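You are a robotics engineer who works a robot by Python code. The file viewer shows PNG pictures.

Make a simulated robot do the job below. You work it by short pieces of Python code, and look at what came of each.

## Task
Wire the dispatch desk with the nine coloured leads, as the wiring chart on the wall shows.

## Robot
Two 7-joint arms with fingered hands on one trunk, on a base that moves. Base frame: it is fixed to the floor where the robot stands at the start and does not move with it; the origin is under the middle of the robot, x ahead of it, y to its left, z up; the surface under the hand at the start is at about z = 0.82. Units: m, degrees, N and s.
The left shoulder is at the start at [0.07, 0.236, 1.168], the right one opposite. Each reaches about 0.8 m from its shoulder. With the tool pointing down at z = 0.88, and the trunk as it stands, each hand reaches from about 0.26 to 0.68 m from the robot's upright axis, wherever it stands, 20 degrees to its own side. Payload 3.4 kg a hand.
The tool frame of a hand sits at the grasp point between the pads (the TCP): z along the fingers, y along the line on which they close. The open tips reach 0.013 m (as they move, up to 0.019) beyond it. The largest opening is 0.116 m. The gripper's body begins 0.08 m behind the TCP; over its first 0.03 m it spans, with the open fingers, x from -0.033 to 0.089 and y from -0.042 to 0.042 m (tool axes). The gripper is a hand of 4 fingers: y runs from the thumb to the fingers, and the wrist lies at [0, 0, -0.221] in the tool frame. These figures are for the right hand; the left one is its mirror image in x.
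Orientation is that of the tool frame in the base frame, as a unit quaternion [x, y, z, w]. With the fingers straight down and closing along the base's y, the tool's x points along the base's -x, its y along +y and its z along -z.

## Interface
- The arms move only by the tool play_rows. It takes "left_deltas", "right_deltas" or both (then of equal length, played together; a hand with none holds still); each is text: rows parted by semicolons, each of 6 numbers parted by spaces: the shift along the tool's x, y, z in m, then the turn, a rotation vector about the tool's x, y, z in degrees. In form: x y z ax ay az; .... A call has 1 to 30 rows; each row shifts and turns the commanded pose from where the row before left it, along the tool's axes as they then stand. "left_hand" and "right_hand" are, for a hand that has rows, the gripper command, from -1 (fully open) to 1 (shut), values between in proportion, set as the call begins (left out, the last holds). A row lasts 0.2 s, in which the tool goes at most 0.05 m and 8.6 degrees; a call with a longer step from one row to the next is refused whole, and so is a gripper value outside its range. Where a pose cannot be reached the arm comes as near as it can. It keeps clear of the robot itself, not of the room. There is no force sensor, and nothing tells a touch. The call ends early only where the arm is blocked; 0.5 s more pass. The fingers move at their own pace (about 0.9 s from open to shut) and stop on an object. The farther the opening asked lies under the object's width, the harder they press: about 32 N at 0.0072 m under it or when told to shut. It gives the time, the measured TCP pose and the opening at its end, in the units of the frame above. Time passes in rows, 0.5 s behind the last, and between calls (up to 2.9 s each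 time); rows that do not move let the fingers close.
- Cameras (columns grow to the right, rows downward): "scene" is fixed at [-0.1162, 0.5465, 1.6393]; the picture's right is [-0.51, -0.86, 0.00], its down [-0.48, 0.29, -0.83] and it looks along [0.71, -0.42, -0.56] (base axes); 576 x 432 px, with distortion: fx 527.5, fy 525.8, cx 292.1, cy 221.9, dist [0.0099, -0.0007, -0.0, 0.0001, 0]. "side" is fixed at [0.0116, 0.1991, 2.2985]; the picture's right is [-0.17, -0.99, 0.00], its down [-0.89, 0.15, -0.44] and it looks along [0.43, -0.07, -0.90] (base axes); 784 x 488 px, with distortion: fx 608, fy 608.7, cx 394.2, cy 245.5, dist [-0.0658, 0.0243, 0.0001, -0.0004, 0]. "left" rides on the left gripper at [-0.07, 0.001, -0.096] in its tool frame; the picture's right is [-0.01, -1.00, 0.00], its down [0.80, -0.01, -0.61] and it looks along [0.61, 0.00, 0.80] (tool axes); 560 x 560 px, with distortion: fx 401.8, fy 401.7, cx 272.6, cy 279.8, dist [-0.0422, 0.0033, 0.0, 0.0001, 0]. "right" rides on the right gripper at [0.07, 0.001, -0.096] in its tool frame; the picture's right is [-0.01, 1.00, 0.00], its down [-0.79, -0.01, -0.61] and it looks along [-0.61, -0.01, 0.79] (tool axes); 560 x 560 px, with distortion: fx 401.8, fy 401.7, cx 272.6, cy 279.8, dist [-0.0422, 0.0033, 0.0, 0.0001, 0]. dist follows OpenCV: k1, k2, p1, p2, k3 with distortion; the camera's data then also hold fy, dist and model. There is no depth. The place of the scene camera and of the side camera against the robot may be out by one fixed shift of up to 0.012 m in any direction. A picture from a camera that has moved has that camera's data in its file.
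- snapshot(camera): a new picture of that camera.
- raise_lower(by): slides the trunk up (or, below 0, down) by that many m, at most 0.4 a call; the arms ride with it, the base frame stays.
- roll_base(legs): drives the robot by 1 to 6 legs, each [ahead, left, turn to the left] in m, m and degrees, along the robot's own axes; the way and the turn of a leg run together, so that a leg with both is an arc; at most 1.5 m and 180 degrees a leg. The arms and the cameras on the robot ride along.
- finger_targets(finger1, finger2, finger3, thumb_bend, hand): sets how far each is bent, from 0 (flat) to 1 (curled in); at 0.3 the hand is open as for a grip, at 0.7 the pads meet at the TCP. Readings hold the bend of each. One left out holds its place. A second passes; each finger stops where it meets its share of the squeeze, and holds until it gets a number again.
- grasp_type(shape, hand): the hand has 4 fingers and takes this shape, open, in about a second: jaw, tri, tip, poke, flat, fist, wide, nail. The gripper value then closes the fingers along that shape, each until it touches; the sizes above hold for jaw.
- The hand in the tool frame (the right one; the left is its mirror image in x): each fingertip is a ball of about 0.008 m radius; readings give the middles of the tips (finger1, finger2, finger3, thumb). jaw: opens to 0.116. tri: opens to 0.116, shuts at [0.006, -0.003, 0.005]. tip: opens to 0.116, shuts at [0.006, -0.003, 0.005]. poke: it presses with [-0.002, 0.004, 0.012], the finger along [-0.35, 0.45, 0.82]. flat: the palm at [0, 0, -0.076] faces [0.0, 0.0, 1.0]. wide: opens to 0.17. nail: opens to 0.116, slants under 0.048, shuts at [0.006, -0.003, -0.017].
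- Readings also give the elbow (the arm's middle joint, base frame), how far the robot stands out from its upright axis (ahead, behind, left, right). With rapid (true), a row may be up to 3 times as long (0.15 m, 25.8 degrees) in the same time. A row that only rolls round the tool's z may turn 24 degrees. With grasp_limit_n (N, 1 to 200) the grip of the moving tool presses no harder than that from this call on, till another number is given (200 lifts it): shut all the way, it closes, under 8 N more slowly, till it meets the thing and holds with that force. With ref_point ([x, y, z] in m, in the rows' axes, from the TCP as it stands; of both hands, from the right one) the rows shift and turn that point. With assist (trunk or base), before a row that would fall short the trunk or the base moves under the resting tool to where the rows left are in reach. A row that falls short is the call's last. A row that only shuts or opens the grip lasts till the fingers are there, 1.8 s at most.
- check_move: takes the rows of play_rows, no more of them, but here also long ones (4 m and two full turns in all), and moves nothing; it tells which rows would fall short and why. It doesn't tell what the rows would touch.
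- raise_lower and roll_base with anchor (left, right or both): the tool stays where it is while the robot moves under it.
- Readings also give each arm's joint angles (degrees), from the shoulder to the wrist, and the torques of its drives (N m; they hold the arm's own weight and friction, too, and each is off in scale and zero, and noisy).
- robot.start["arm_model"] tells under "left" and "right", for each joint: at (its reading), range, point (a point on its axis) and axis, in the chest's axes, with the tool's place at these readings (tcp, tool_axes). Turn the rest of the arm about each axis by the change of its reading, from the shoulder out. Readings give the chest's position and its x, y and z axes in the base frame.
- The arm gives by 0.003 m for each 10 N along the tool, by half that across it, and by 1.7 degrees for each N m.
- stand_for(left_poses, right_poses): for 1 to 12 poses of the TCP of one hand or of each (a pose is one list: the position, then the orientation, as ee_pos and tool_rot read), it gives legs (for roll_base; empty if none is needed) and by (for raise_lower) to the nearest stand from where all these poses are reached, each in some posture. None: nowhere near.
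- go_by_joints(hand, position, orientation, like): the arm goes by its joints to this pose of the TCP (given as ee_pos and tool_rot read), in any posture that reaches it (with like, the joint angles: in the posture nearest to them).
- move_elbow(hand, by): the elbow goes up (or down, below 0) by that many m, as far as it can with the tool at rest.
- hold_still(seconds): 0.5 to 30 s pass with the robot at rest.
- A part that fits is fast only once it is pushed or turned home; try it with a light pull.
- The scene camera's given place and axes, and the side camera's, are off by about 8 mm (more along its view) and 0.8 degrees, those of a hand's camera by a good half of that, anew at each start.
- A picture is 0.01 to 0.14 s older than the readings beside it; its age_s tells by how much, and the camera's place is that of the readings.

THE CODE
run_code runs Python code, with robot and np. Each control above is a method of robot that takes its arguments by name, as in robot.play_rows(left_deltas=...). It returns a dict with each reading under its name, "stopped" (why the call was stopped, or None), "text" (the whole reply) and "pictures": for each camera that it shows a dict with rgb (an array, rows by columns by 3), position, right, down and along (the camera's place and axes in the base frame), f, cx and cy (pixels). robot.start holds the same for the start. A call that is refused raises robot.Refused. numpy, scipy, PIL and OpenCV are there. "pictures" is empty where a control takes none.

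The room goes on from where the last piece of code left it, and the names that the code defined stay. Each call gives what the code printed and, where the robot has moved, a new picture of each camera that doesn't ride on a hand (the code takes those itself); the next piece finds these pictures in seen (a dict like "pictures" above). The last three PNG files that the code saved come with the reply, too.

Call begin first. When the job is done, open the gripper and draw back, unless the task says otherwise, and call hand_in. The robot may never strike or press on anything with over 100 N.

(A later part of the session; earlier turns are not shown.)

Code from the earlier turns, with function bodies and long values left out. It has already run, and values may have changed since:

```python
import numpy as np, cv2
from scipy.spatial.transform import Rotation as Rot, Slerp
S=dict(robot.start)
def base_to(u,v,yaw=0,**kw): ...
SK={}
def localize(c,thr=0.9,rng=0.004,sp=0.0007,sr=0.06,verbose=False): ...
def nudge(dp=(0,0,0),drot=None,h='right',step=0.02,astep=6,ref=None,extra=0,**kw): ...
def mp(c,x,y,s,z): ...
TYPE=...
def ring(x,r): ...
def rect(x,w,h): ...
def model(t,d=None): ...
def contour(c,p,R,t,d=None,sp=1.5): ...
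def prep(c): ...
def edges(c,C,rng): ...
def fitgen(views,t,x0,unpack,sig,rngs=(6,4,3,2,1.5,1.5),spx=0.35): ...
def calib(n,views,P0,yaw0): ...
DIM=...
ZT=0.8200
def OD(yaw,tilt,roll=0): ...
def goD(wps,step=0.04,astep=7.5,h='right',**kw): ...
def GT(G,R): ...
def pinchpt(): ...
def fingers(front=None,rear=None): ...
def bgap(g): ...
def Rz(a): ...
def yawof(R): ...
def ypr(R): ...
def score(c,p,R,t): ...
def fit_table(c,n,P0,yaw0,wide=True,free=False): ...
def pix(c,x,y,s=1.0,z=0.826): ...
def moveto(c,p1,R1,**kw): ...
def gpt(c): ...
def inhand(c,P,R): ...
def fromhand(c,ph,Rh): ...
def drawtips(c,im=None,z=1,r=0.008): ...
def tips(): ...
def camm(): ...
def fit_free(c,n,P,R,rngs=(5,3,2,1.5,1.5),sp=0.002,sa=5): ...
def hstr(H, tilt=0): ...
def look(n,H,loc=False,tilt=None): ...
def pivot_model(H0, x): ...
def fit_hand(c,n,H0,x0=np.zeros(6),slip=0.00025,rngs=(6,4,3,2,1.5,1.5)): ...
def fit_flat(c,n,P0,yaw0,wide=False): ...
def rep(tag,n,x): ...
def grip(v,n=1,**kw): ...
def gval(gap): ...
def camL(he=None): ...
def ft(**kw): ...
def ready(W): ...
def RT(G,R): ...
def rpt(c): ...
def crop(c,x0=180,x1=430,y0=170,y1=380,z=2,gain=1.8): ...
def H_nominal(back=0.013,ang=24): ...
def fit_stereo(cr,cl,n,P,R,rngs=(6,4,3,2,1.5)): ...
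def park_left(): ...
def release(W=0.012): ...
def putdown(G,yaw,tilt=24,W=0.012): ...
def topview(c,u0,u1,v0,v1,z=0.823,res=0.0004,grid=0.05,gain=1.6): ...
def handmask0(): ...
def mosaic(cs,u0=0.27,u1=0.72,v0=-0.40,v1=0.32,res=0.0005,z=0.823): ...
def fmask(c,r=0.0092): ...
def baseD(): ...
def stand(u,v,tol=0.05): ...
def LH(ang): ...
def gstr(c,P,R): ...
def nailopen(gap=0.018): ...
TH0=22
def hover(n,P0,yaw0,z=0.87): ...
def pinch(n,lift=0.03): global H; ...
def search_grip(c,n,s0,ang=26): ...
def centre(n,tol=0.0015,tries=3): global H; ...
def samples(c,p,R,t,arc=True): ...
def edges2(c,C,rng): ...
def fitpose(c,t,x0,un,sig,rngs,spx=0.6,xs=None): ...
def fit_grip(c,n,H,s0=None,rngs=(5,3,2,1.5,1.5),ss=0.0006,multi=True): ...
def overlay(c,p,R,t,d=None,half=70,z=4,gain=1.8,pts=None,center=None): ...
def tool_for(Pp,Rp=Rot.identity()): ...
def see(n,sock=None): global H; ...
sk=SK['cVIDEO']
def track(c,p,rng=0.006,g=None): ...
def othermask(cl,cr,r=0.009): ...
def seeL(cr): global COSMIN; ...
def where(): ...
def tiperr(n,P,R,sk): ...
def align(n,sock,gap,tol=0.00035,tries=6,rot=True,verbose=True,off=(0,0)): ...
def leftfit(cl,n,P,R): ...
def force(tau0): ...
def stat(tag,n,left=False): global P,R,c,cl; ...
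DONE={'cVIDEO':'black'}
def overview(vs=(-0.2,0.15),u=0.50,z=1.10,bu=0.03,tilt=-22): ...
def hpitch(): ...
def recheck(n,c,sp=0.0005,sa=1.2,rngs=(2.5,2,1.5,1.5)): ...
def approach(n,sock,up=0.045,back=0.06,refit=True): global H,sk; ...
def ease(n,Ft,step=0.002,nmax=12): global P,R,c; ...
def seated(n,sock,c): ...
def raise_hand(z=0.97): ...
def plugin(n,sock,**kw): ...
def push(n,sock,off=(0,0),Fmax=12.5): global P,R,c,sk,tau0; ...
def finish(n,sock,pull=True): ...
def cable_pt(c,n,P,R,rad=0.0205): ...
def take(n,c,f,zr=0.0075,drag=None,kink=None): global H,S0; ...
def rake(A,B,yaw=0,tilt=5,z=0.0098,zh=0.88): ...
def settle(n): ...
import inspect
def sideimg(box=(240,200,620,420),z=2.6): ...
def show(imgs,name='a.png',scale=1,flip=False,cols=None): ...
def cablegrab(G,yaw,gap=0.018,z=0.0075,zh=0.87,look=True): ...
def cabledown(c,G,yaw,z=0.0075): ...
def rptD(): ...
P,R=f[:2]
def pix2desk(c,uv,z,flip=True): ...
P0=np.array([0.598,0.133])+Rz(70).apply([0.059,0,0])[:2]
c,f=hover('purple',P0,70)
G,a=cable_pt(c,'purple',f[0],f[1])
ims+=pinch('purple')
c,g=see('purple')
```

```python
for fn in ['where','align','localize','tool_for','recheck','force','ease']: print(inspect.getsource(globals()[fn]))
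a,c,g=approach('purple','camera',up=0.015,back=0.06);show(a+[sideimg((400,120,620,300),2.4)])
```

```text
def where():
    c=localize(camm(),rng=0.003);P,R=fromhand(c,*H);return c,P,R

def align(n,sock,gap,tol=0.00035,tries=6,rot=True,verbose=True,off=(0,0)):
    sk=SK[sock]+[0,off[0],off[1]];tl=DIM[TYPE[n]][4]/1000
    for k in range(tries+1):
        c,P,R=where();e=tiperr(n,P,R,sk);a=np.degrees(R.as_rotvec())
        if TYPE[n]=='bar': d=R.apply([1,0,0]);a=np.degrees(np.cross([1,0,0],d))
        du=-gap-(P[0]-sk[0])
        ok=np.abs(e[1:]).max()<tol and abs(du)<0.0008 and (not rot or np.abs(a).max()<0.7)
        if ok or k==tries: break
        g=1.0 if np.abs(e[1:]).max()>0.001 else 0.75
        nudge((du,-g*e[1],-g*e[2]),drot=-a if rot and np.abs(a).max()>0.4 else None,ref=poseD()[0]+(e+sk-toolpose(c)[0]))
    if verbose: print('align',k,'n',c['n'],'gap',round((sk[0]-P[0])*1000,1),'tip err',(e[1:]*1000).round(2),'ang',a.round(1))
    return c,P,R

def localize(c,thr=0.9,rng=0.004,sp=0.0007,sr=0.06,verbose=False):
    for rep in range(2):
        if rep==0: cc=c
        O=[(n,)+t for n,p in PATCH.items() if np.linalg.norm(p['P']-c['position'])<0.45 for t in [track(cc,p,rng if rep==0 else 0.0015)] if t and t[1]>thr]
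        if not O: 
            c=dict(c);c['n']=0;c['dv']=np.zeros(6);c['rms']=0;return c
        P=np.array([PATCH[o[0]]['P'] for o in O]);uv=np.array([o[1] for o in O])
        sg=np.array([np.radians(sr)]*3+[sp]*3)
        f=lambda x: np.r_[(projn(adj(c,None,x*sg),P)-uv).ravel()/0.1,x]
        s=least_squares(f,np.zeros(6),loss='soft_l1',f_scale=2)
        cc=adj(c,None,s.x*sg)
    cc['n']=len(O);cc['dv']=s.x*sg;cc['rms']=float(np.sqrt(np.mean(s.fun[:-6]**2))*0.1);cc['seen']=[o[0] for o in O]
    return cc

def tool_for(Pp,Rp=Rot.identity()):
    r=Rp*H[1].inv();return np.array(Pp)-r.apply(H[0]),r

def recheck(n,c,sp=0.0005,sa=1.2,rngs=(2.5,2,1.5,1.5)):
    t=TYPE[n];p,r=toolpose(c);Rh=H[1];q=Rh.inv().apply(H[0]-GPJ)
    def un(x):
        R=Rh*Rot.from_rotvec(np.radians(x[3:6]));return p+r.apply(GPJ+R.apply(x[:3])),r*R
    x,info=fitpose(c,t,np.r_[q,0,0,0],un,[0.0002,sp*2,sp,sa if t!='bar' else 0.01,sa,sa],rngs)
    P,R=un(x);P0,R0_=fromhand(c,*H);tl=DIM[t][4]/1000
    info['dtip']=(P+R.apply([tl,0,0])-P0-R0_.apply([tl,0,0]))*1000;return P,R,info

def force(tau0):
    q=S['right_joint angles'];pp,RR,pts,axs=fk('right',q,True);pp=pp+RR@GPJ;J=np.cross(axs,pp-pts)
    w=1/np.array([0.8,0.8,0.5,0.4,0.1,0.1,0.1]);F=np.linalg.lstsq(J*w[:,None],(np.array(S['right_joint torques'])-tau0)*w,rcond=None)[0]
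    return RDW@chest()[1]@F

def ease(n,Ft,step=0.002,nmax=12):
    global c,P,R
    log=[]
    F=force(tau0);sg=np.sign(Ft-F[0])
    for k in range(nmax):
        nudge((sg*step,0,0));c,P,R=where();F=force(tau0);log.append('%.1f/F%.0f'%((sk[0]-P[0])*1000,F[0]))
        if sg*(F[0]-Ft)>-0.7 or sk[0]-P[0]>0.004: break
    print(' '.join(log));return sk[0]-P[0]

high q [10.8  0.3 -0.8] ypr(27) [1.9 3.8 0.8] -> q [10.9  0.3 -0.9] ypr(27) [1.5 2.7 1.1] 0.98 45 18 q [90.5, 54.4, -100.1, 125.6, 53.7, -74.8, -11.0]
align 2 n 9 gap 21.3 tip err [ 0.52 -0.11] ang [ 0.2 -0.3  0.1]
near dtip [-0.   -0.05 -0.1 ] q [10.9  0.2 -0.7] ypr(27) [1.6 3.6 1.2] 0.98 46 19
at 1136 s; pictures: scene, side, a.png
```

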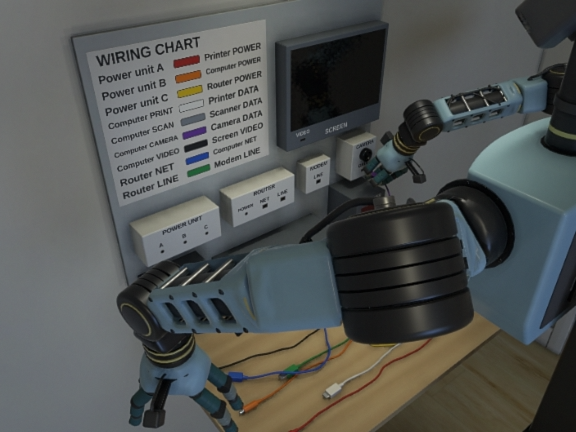

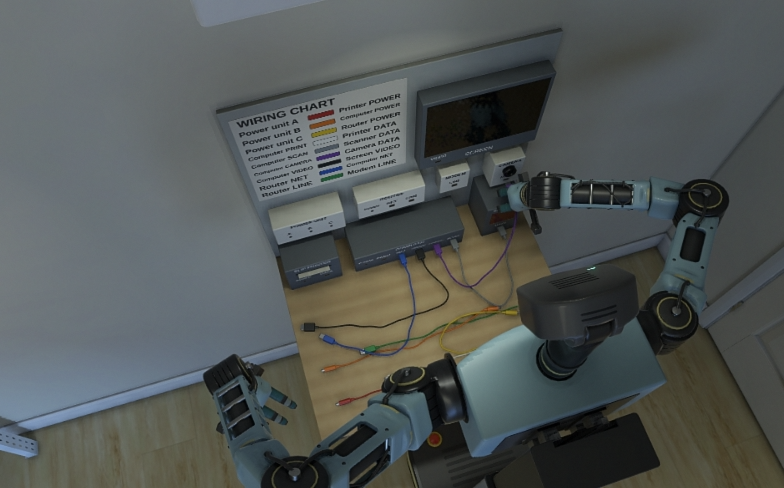

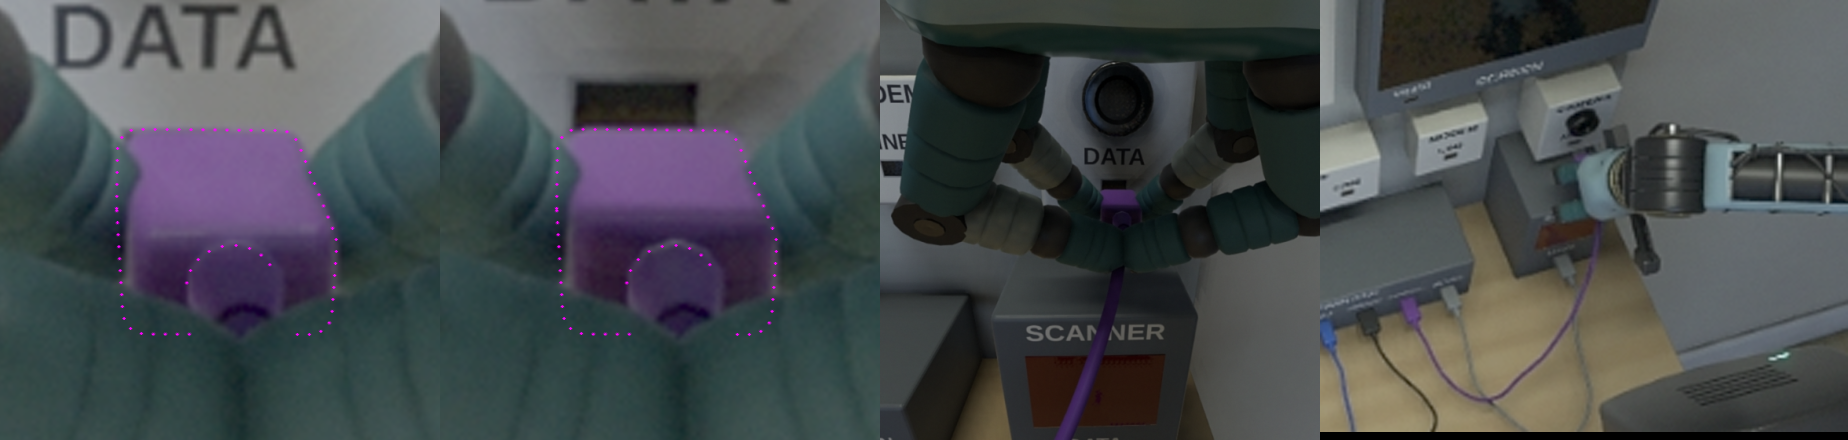

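```python
def finish(n,sock,pull=True):
    W=DIM[TYPE[n]][1]/1000;g0=sk[0]-P[0]
    if pull:
        g1=ease(n,-2.5);print('pull gave mm',round((g1-g0)*1000,1))
        if g1-g0>0.0032: print('NOT HOLDING');return [overlay(c,P,R,TYPE[n],half=55,z=4)]
        ease(n,2.0)
    else: ease(n,2.0)
    grip(gval(max(W,0.017)+0.009),n=3,grasp_limit_n=200)
    if sock in('camera','pDATA','pPOWER'): nudge((-0.016,0,0.008),step=0.009);nudge((-0.006,0,0.027),step=0.012)
    else: nudge((-0.012,0,0.035),step=0.012)
    c2=localize(camm(),rng=0.003);x=seated(n,sock,c2);DONE[sock]=n
    return [overlay(c2,SK[sock],Rot.identity(),TYPE[n],half=55,z=4),cv2.resize(c2['rgb'][::-1,::-1],(440,440),interpolation=cv2.INTER_AREA)]
ims=plugin('purple','camera');show(ims+[sideimg((400,120,620,300),2.4)]);print(DONE)
```

```text
align 1 n 9 gap 15.7 tip err [-0.15 -0.14] ang [ 0.2 -0.2  0.1]
11.3(0.7,0.5)F1 10.6(0.5,0.5)F1 9.7(0.4,0.4)F4 9.0(0.5,-0.0)F5 8.6(0.4,0.2)F7 7.2(0.3,-0.2)F8 6.4(0.1,0.3)F8 5.7(0.1,0.4)F9 2.5(0.0,0.1)F7 SNAP 1.8(0.3,0.5)F10 OK
1.9/F6 2.2/F3 2.5/F1 3.1/F-4
pull gave mm 1.3
2.9/F-1 2.5/F2
camera purple out by mm 2.37 inl 0.6 61 labels 12
{'cVIDEO': 'black', 'cNET': 'blue', 'scanner': 'grey', 'cSCAN': 'grey', 'cCAMERA': 'purple', 'camera': 'purple'}
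at 1151 s; pictures: scene, side, a.png
```

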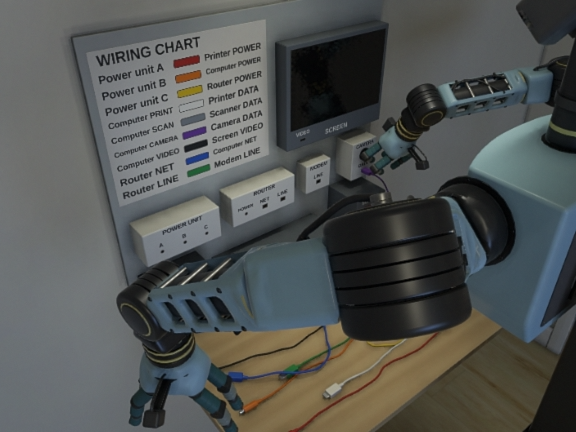

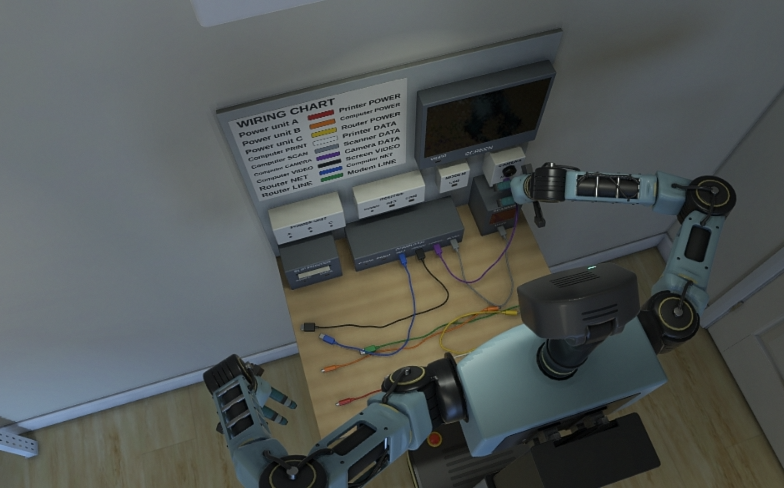

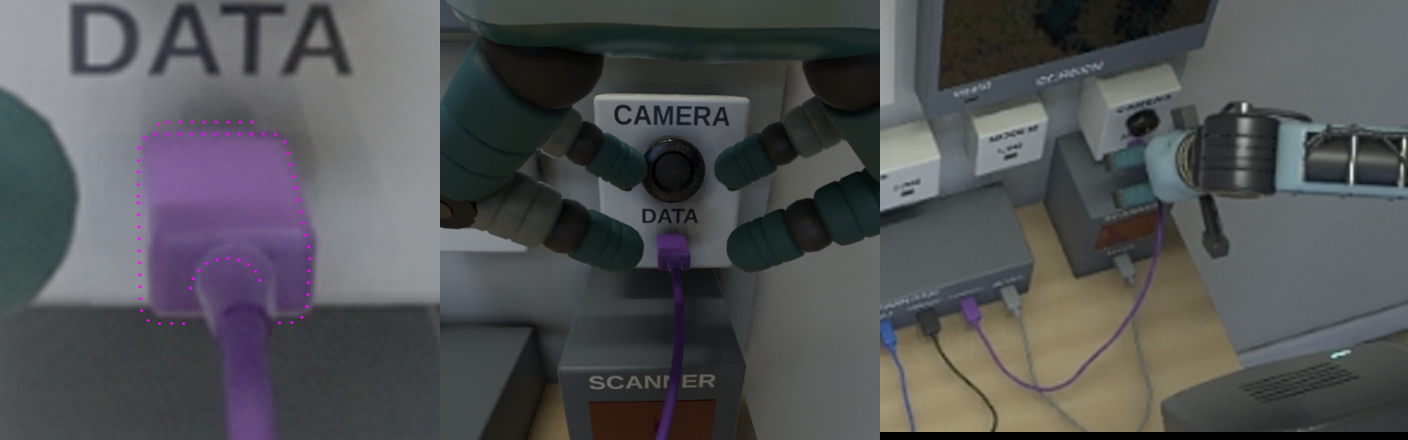

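```python
def lookat(X,yaw,pitch,d,step=0.03):
    """camera at distance d from X, looking with heading yaw and pitch (deg below level); X a bit under the picture's middle"""
    Rr=OD(yaw,52.3-pitch);dirn=Rz(yaw).apply([np.cos(np.radians(pitch+14)),0,-np.sin(np.radians(pitch+14))])
    pc=np.array(X)-dirn*d;return (pc-Rr.apply([0.07,0,-0.096]),Rr)
nudge((-0.05,0,0.03))
cs=[]
for yw in (-45,40):
    wp=lookat(SK['camera'],yw,25,0.23);print(wp[0])
    try:
        goD([wp],step=0.025);cs.append(localize(camm(),rng=0.003));print(cs[-1]['n'],cs[-1]['rms'])
    except RuntimeError as e: print(e)
show([overlay(c,SK['camera'],Rot.identity(),'usb',half=40,z=7) for c in cs])
```

```text
[ 0.7041 -0.249   1.1015]
11 0.02805489133624465
[ 0.6998 -0.3469  1.1015]
10 0.04133806760577557
at 1157 s; pictures: scene, side, a.png
```

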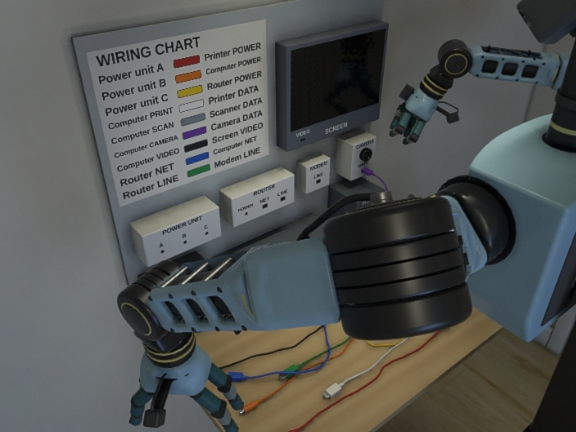

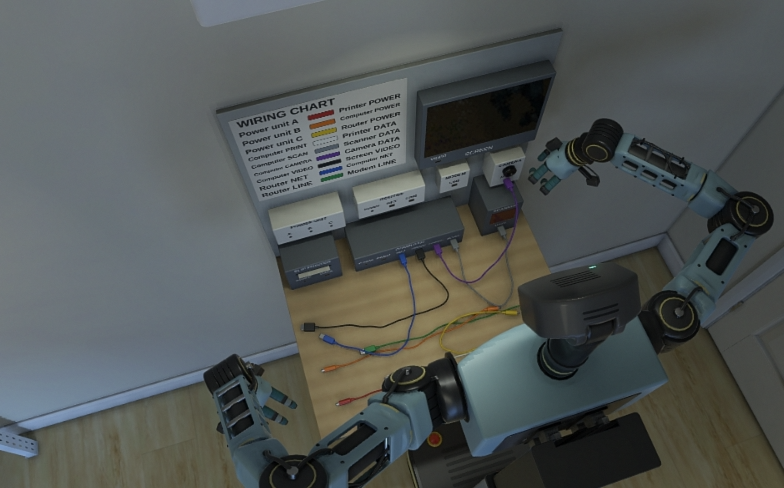

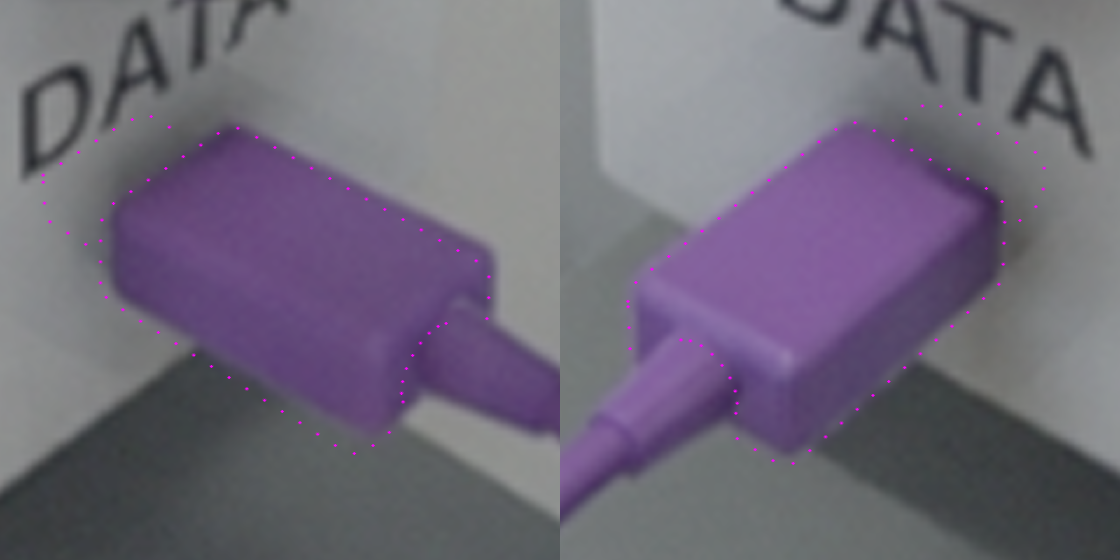

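```python
def gapfit(sock,cs):
    t=TYPE[DONE[sock]];s=SK[sock]
    un=lambda x,i:(cs[i],s+x[:3],Rot.from_rotvec(np.radians([0,x[3],x[4]])),None)
    x,info=fitgen(cs,t,np.zeros(5),un,[0.003,0.0004,0.0004,3,3],rngs=(4,3,2,1.5,1.5))
    print(sock,'out mm',round(-x[0]*1000,2),'dv,dz',(x[1:3]*1000).round(2),'pitch,yaw',x[3:].round(1),'inl',round(info['inl'],2));return x
gapfit('camera',cs)
goD([RT([0.58,-0.28,1.10],OD(0,20))])
base_to(0.12,0.34)
goD([RT([0.53,0.19,1.00],OD(40,22))])
c,f=hover('blue',[0.556,0.24],48)
show([overlay(c,f[0],f[1],'rj',half=70,z=4),c['rgb'][::-1,::-1]])
```

```text
camera out mm 0.41 dv,dz [0.01 0.29] pitch,yaw [2.6 1.9] inl 0.85
hover [0.5565 0.2405 0.8264] 47.4 inl 0.95 q [71.7, 54.2, -107.3, 117.9, 52.6, -47.6, -61.9]
at 1165 s; pictures: scene, side, a.png
```

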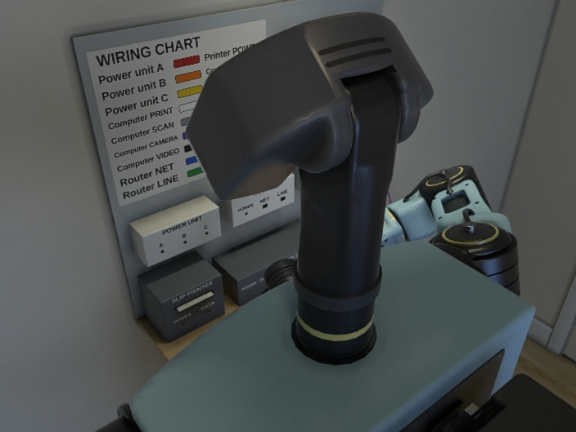

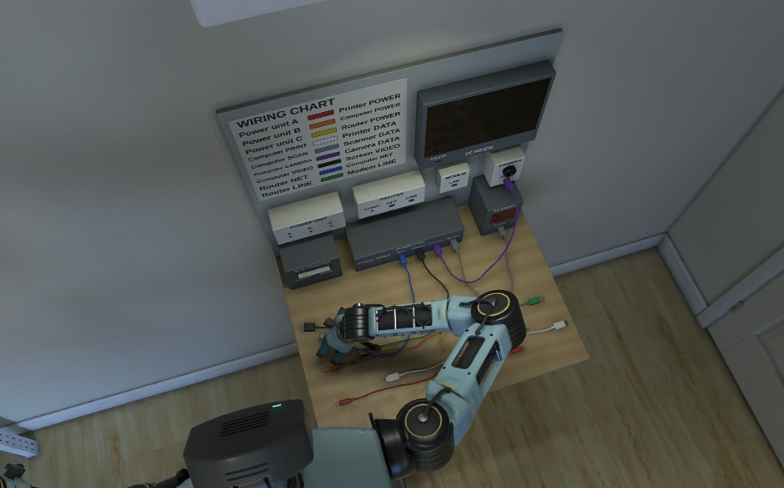

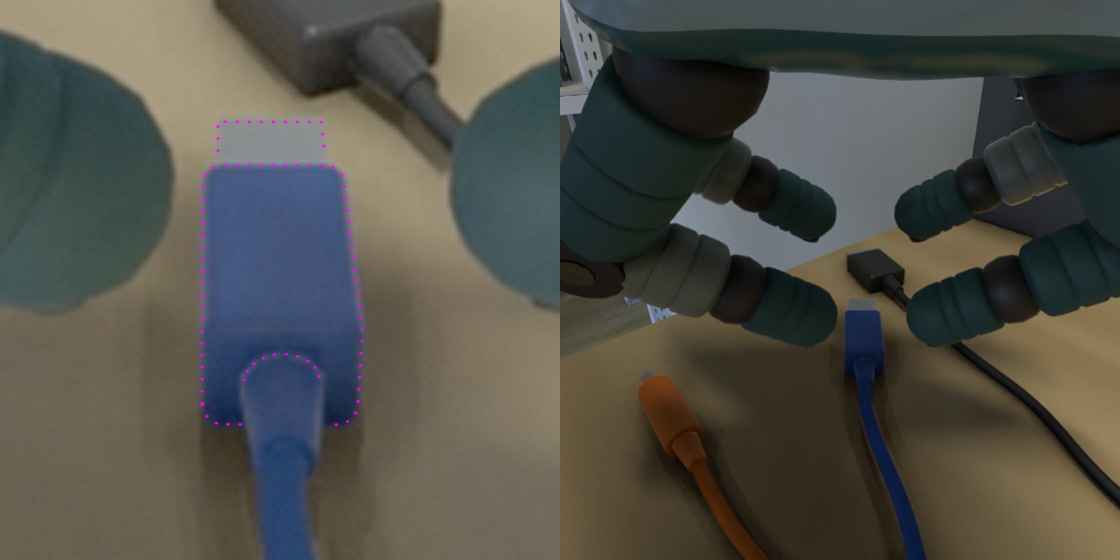

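```python
ims=take('blue',c,f);ims+=settle('blue');ims+=pinch('blue');show(ims[1:],cols=4)
```

```text
kink 3.5 xr [0.0586 0.0579] zr 0.8309
centre q [12.9  2.4  2.1] ypr(27) [ 1.9  0.8 -2.5] lat 2.5 0.96 137 z 0.8293
[[-18.8, 15.8, 3.6], [-19.0, -16.4, 5.2]]
centre q [12.8  1.8  1.8] ypr(27) [ 1.3 -0.2 -1.1] lat 1.9 0.93 107 z 0.8293
held q [12.8  0.3  0.7] ypr(27) [-1.9  2.4 -1.1] 0.96 70 [[19.2, 8.4, -17.9], [-19.2, 12.8, 5.6], [-18.8, -13.3, 5.9], [19.2, -6.7, -17.7]]
at 1177 s; pictures: scene, side, a.png
```

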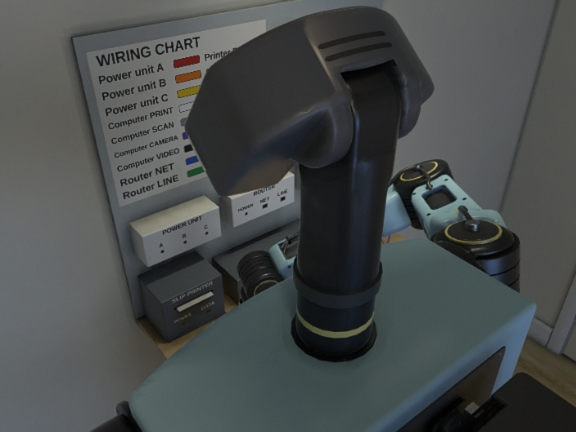

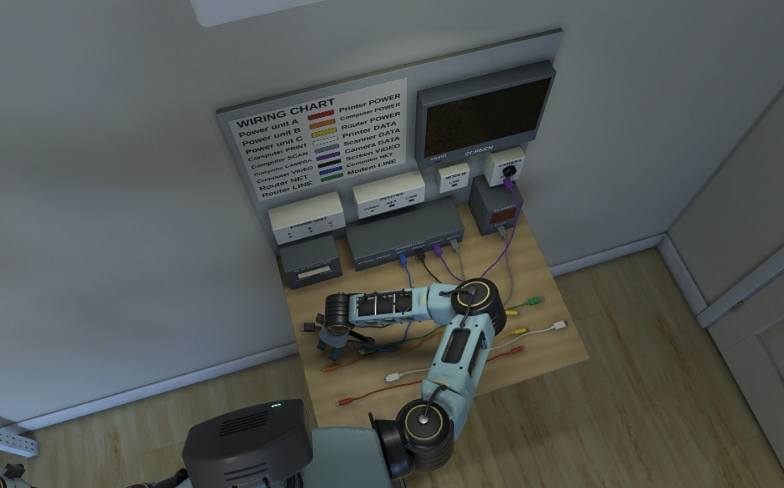

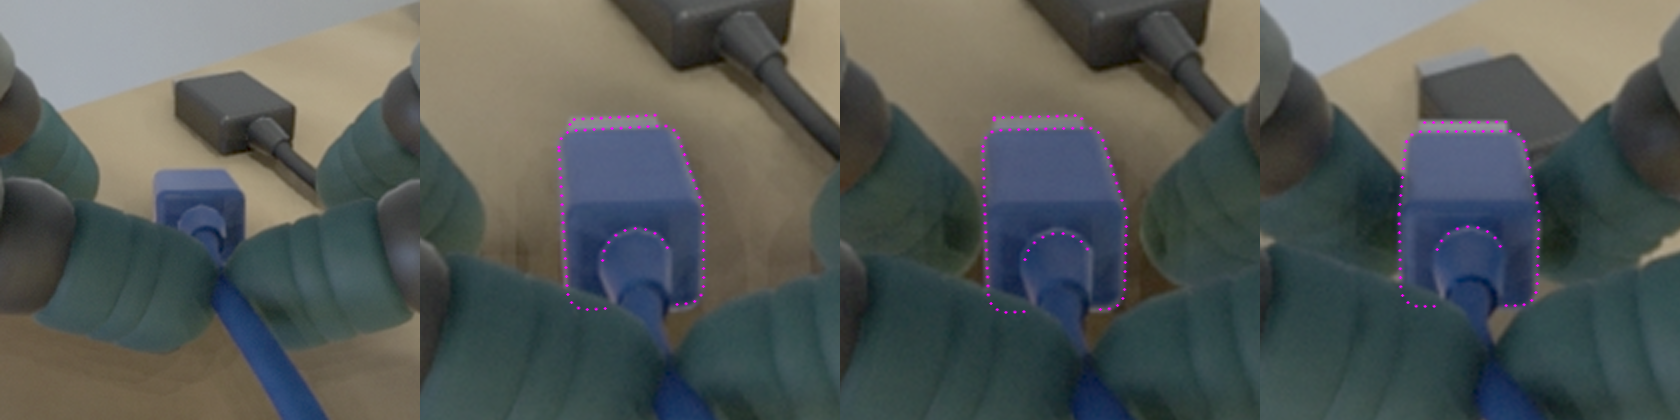

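```python
goD([GT([0.545,0.20,0.97],OD(40,18)),GT([0.55,0.08,1.10],OD(15,24))],step=0.02,astep=5)
base_to(0.12,0.16,anchor='right')
goD([GT([0.56,-0.12,1.13],OD(-10,26))],step=0.02,astep=5)
i0=sideimg((280,150,560,400),2.4)
goD([GT([0.66,-0.05,1.06],OD(0,27))],step=0.015,astep=5)
base_to(0.18,0.16,anchor='right')
i1=sideimg((280,150,560,400),2.4)
a,c,g=approach('blue','rNET',up=0.015,back=0.06);show(a+[i0,i1,sideimg((280,150,560,400),2.3)],cols=3)
```

```text
high q [12.8  0.3  0.7] ypr(27) [-1.9  2.4 -1.1] -> q [12.8  0.5  0.6] ypr(27) [-1.5  4.6 -2.3] 0.89 68 16 q [86.3, 54.4, -94.5, 123.9, 56.3, -74.0, -17.1]
align 1 n 9 gap 23.5 tip err [-0.04 -0.25] ang [ 0.1 -0.1  0.1]
near dtip [0.01 0.03 0.16] q [12.8  0.5  0.7] ypr(27) [-1.4  4.4 -1.6] 0.94 72 17
at 1195 s; pictures: scene, side, a.png
```

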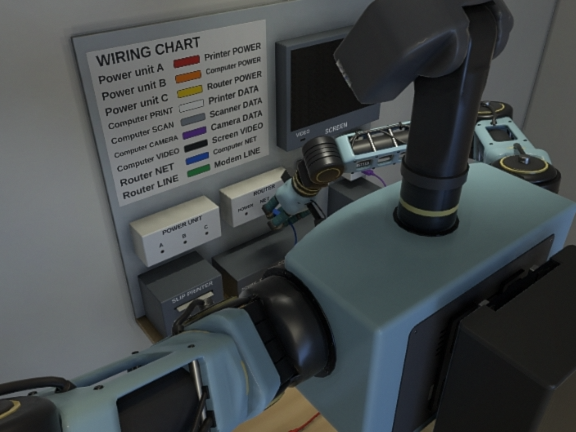

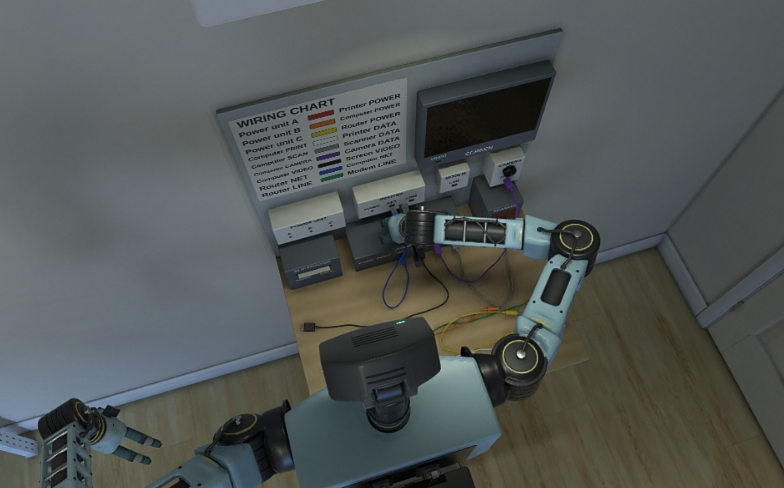

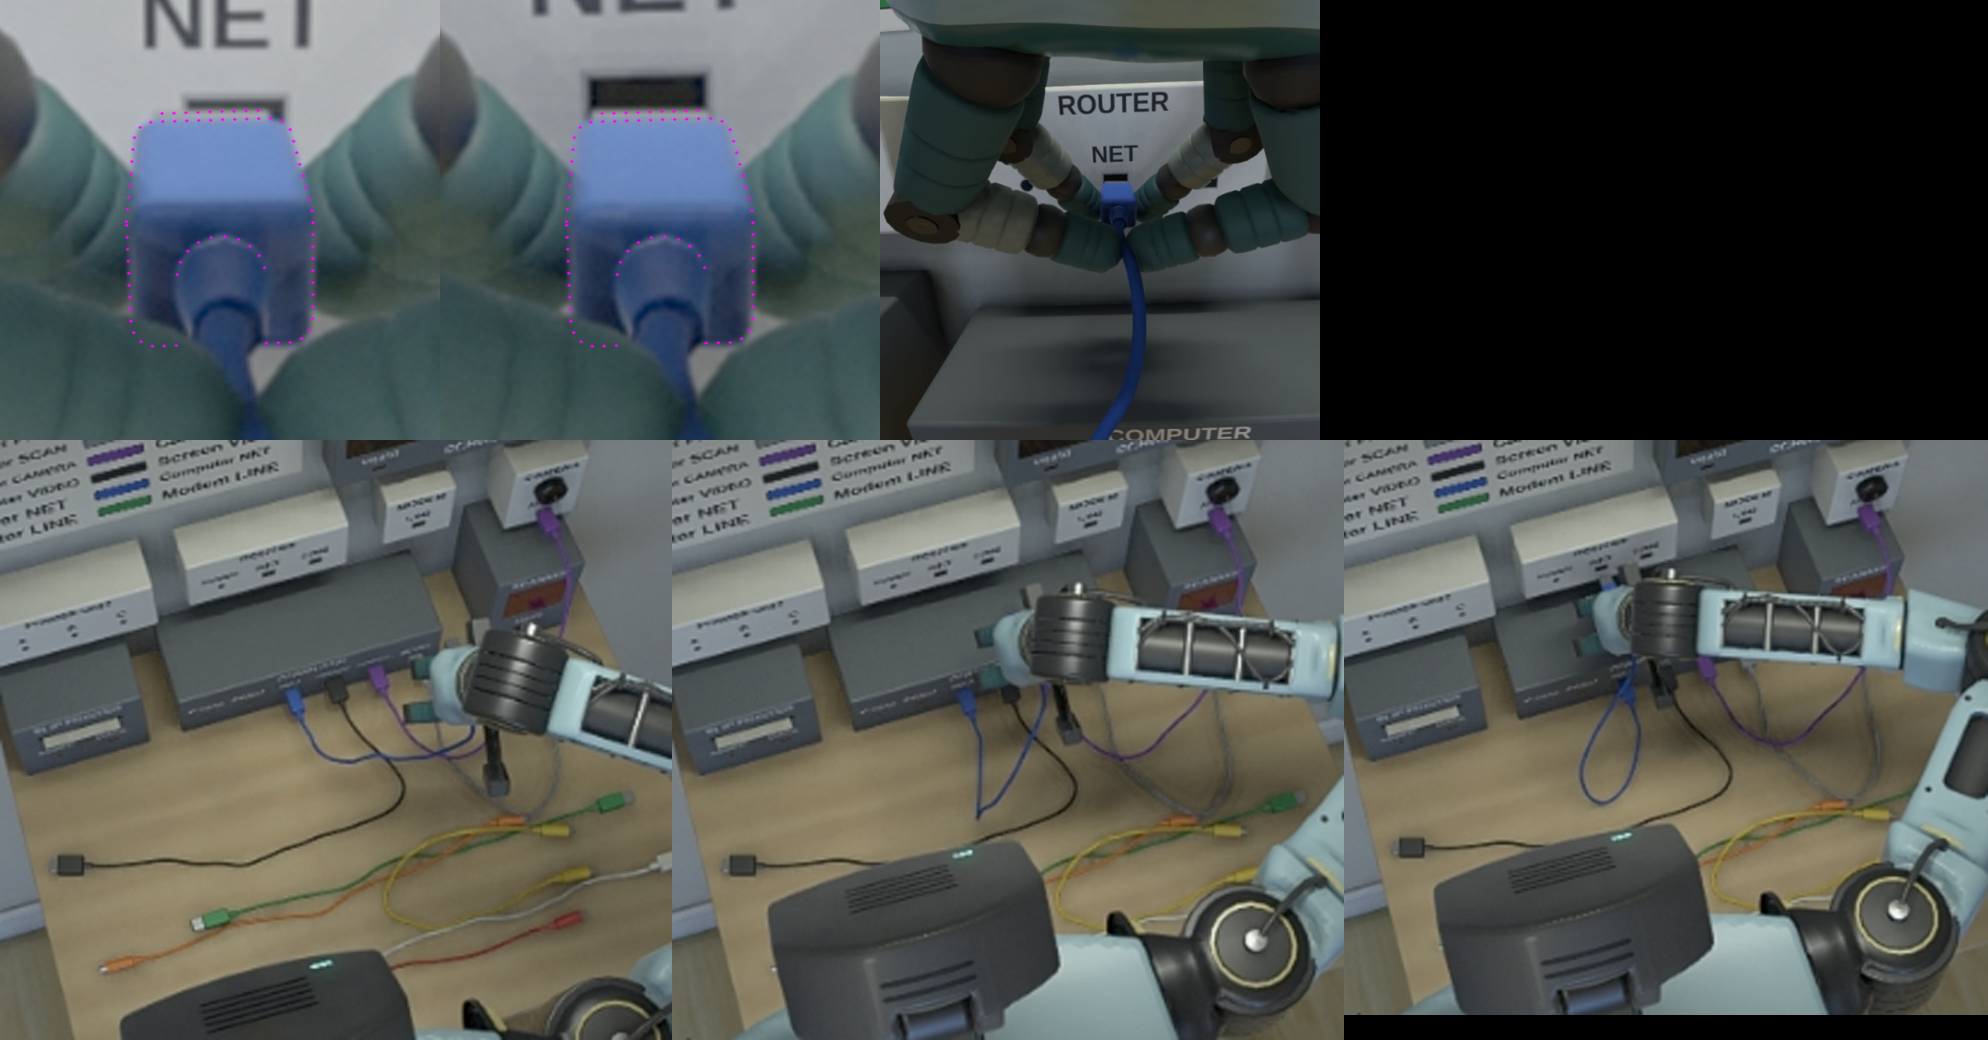

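```python
ims=plugin('blue','rNET');show(ims+[sideimg((280,150,560,400),2.3)]);print(DONE)
```

```text
align 1 n 9 gap 18.9 tip err [ 0.43 -0.08] ang [ 0.2 -0.2  0.1]
13.9(0.0,0.3)F0 12.9(-0.7,-0.4)F-2 11.3(0.5,0.2)F1 10.5(0.2,-0.1)F2 9.8(0.3,0.4)F1 7.1(0.2,0.1)F3 6.9(0.2,0.1)F3 5.8(-0.1,0.1)F3 5.3(-0.1,0.3)F6 4.5(0.1,0.4)F6 3.6(0.3,0.8)F7 0.7(0.4,0.2)F7 SNAP -0.3(0.3,0.3)F6 -0.7(0.2,0.5)F8 OK
-0.5/F6 -0.2/F2 0.0/F0 0.3/F-4
pull gave mm 1.0
0.2/F-1 -0.1/F2
rNET blue out by mm -0.62 inl 0.99 143 labels 7
{'cVIDEO': 'black', 'cNET': 'blue', 'scanner': 'grey', 'cSCAN': 'grey', 'cCAMERA': 'purple', 'camera': 'purple', 'rNET': 'blue'}
at 1212 s; pictures: scene, side, a.png
```

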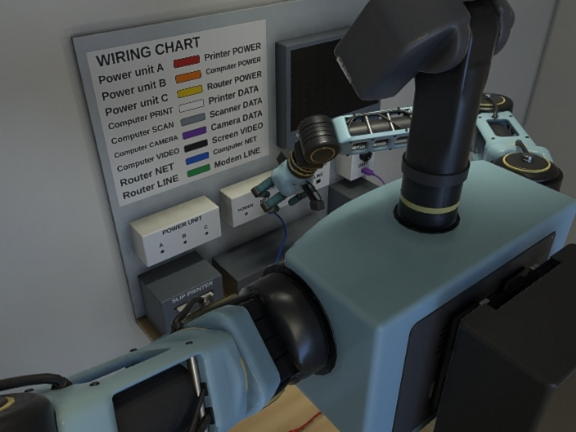

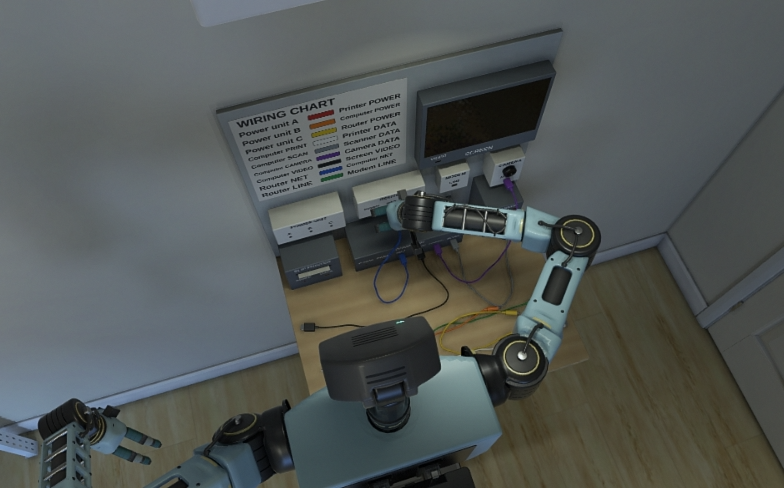

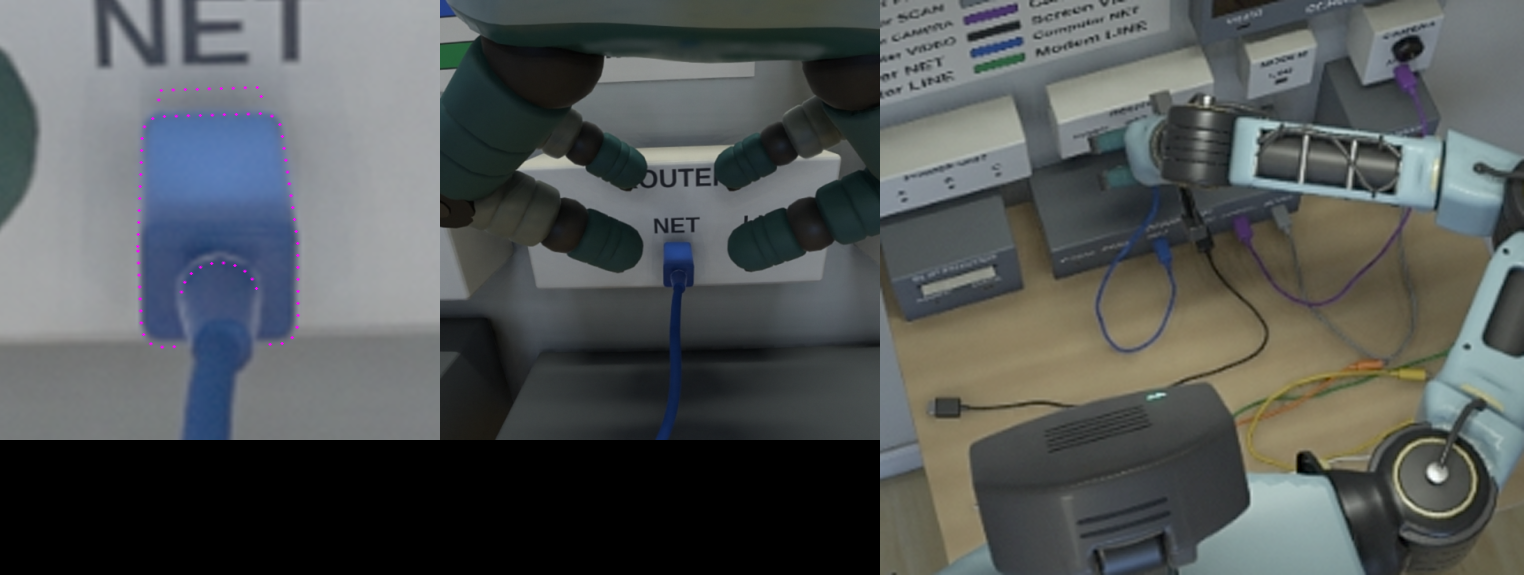

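```python
nudge((-0.06,0,0.04))
goD([RT([0.55,0.0,1.10],OD(0,10))])
OV=overview(vs=(0.13,-0.18),u=0.50,z=1.10,bu=0.03)
show([mosaic(OV,0.30,0.72,-0.40,0.32,res=0.00037)])
```

```text
at 1224 s; pictures: scene, side, a.png
```

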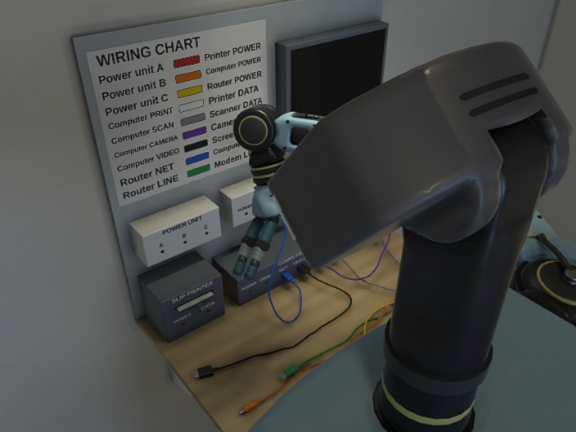

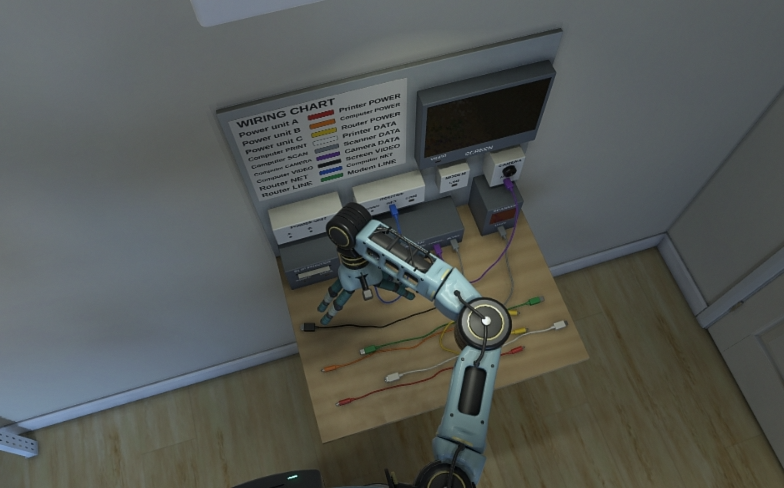

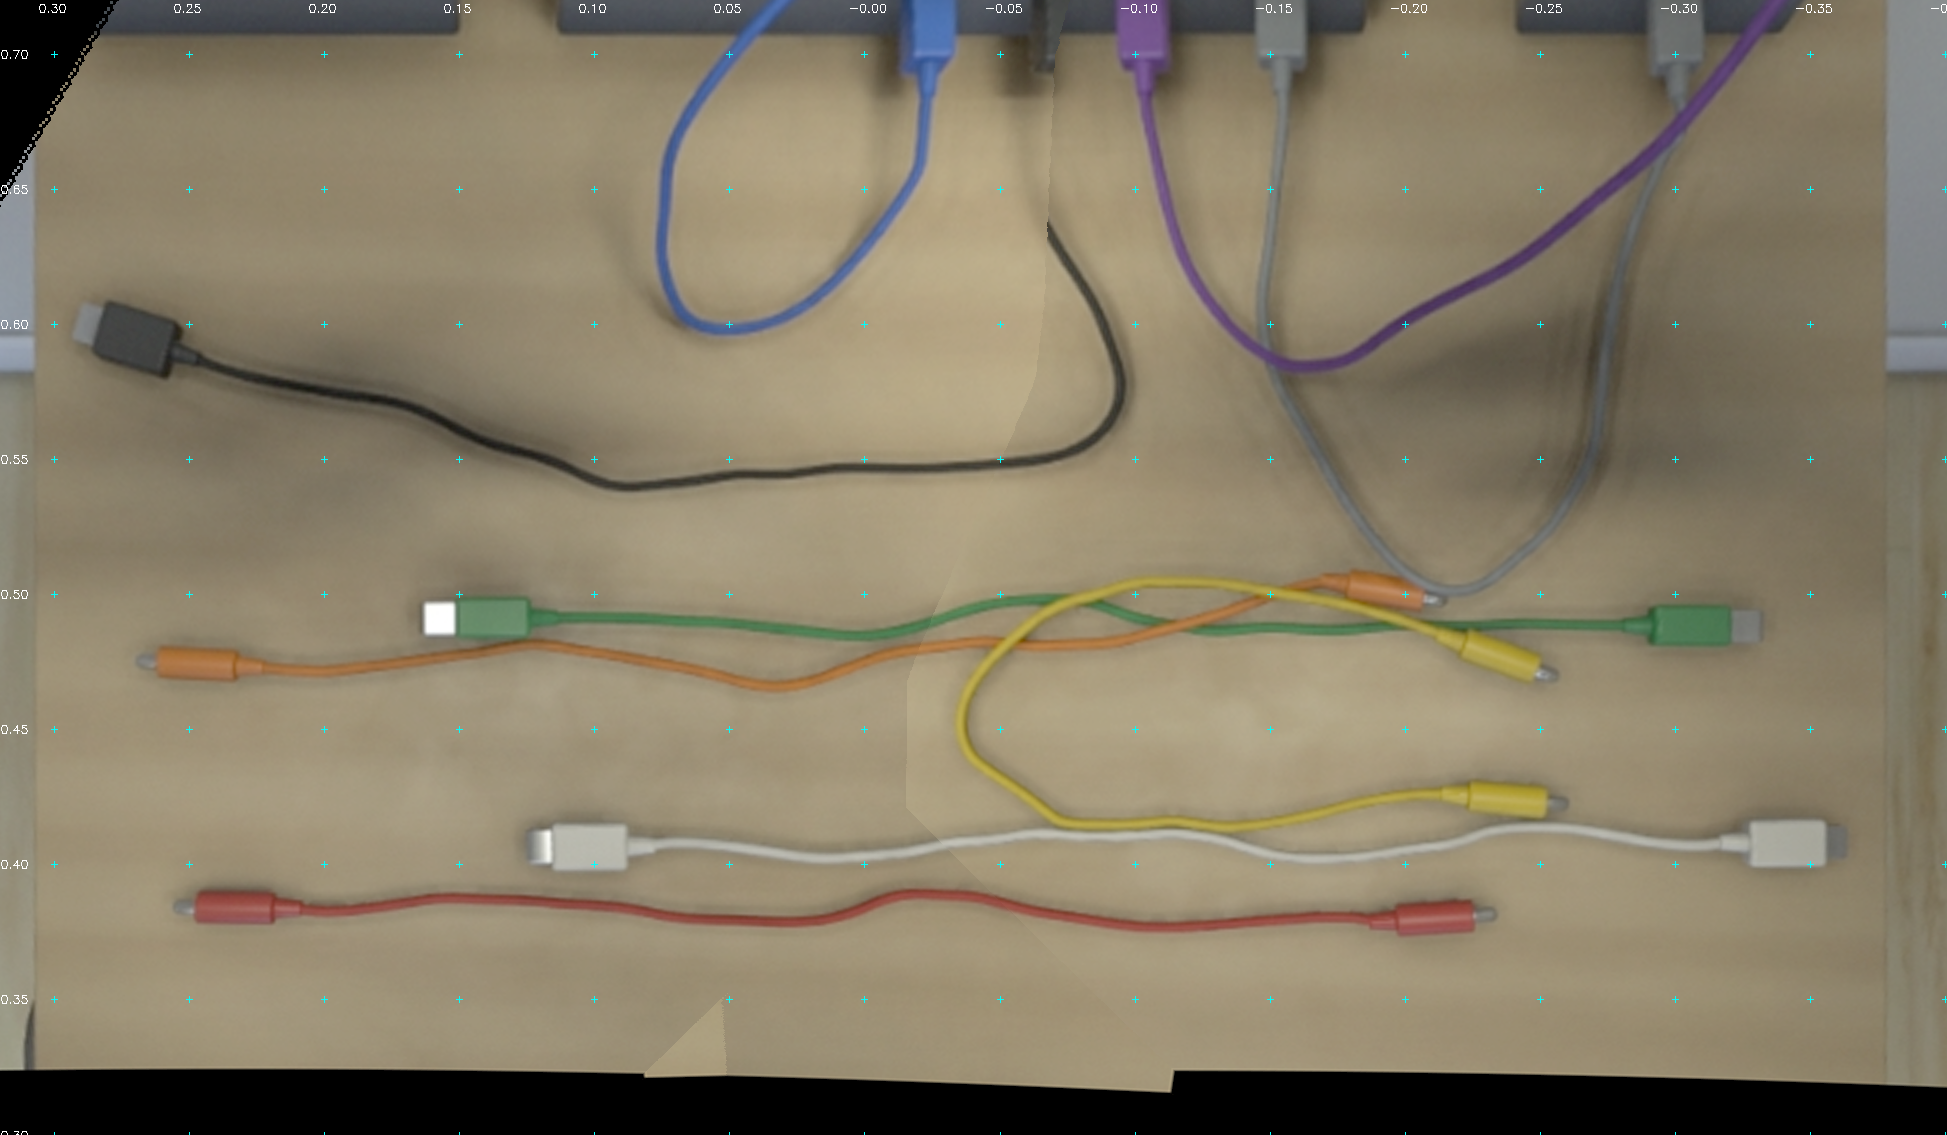

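```python
base_to(0.04,-0.04)
goD([RT([0.48,-0.20,1.0],OD(-50,15))])
P0=np.array([0.472,-0.247]);y0=-112
Gb=P0+Rz(y0).apply([-0.015,0,0])[:2]
c=cablegrab(Gb,y0,gap=0.021)
f=fit_flat(c,'yellow',P0,y0,wide=True);print(f[0],yawof(f[1]),f[2]['inl'],c['n'],S['right_joint angles'])
show([overlay(c,f[0],f[1],'bar',half=70,z=3),c['rgb'][::-1,::-1]])
```

```text
[ 0.4726 -0.2477  0.8259] -109.72439113983754 0.9263803680981595 0 [76.2, 33.4, -106.7, 89.8, 74.8, -88.2, 83.3]
at 1236 s; pictures: scene, side, a.png
```

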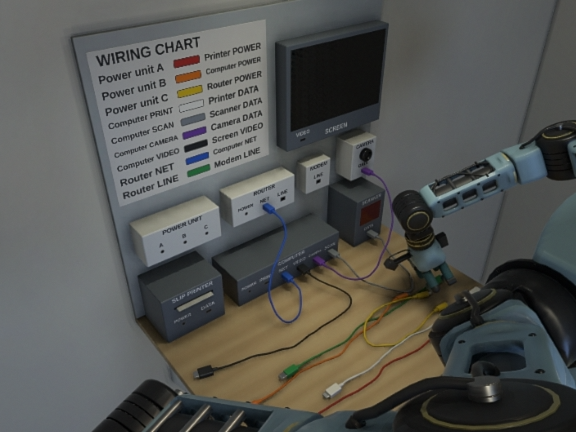

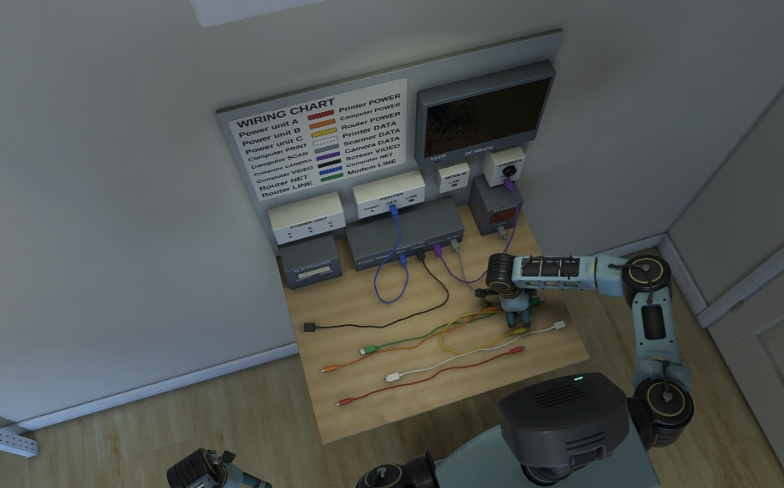

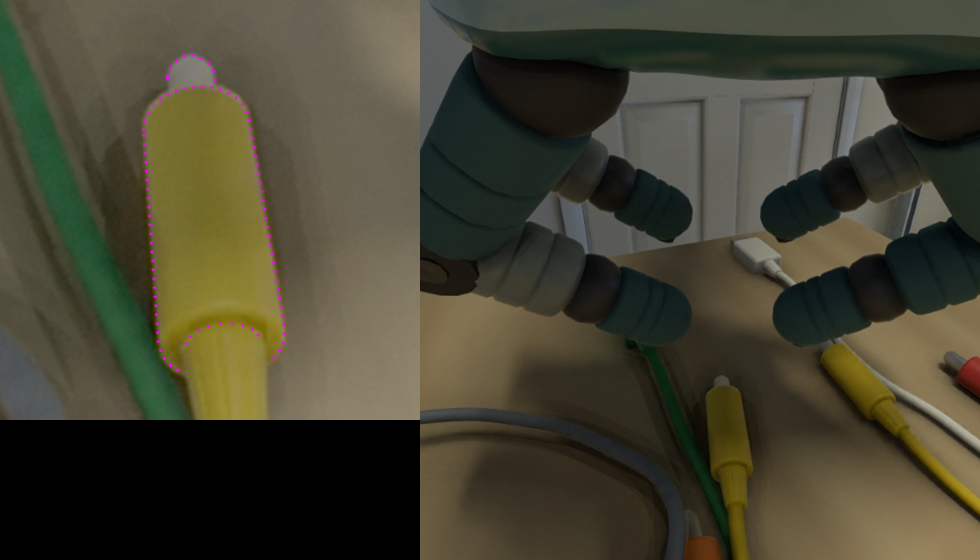

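```python
def bodygrab(c,f,back=0.013,flip=False,tilt=22,z=0.0078,lim=8,lift=0.012):
    P,R=f[:2];yw=yawof(R)-(180 if flip else 0);Gb=P+R.apply([-back,0,0])
    moveto(c,*RT([Gb[0],Gb[1],ZT+0.028],OD(yw,tilt)),step=0.012);c=camm()
    moveto(c,*RT([Gb[0],Gb[1],ZT+z],OD(yw,tilt)),step=0.008)
    grip(1,n=3,grasp_limit_n=lim);c0=camm();nudge((0,0,lift),step=0.006);print(tips());return c0,camm()
c0,c1=bodygrab(c,f,back=0.013,lift=0.02)
show([crop(c0,200,410,220,430,z=2.5),crop(c1,200,410,220,430,z=2.5),c1['rgb'][::-1,::-1]])
```

```text
[[18.7, 16.6, -19.5], [-18.9, 6.0, -17.5], [-18.5, -6.0, -17.4], [18.2, -5.2, -19.3]]
at 1241 s; pictures: scene, side, a.png
```

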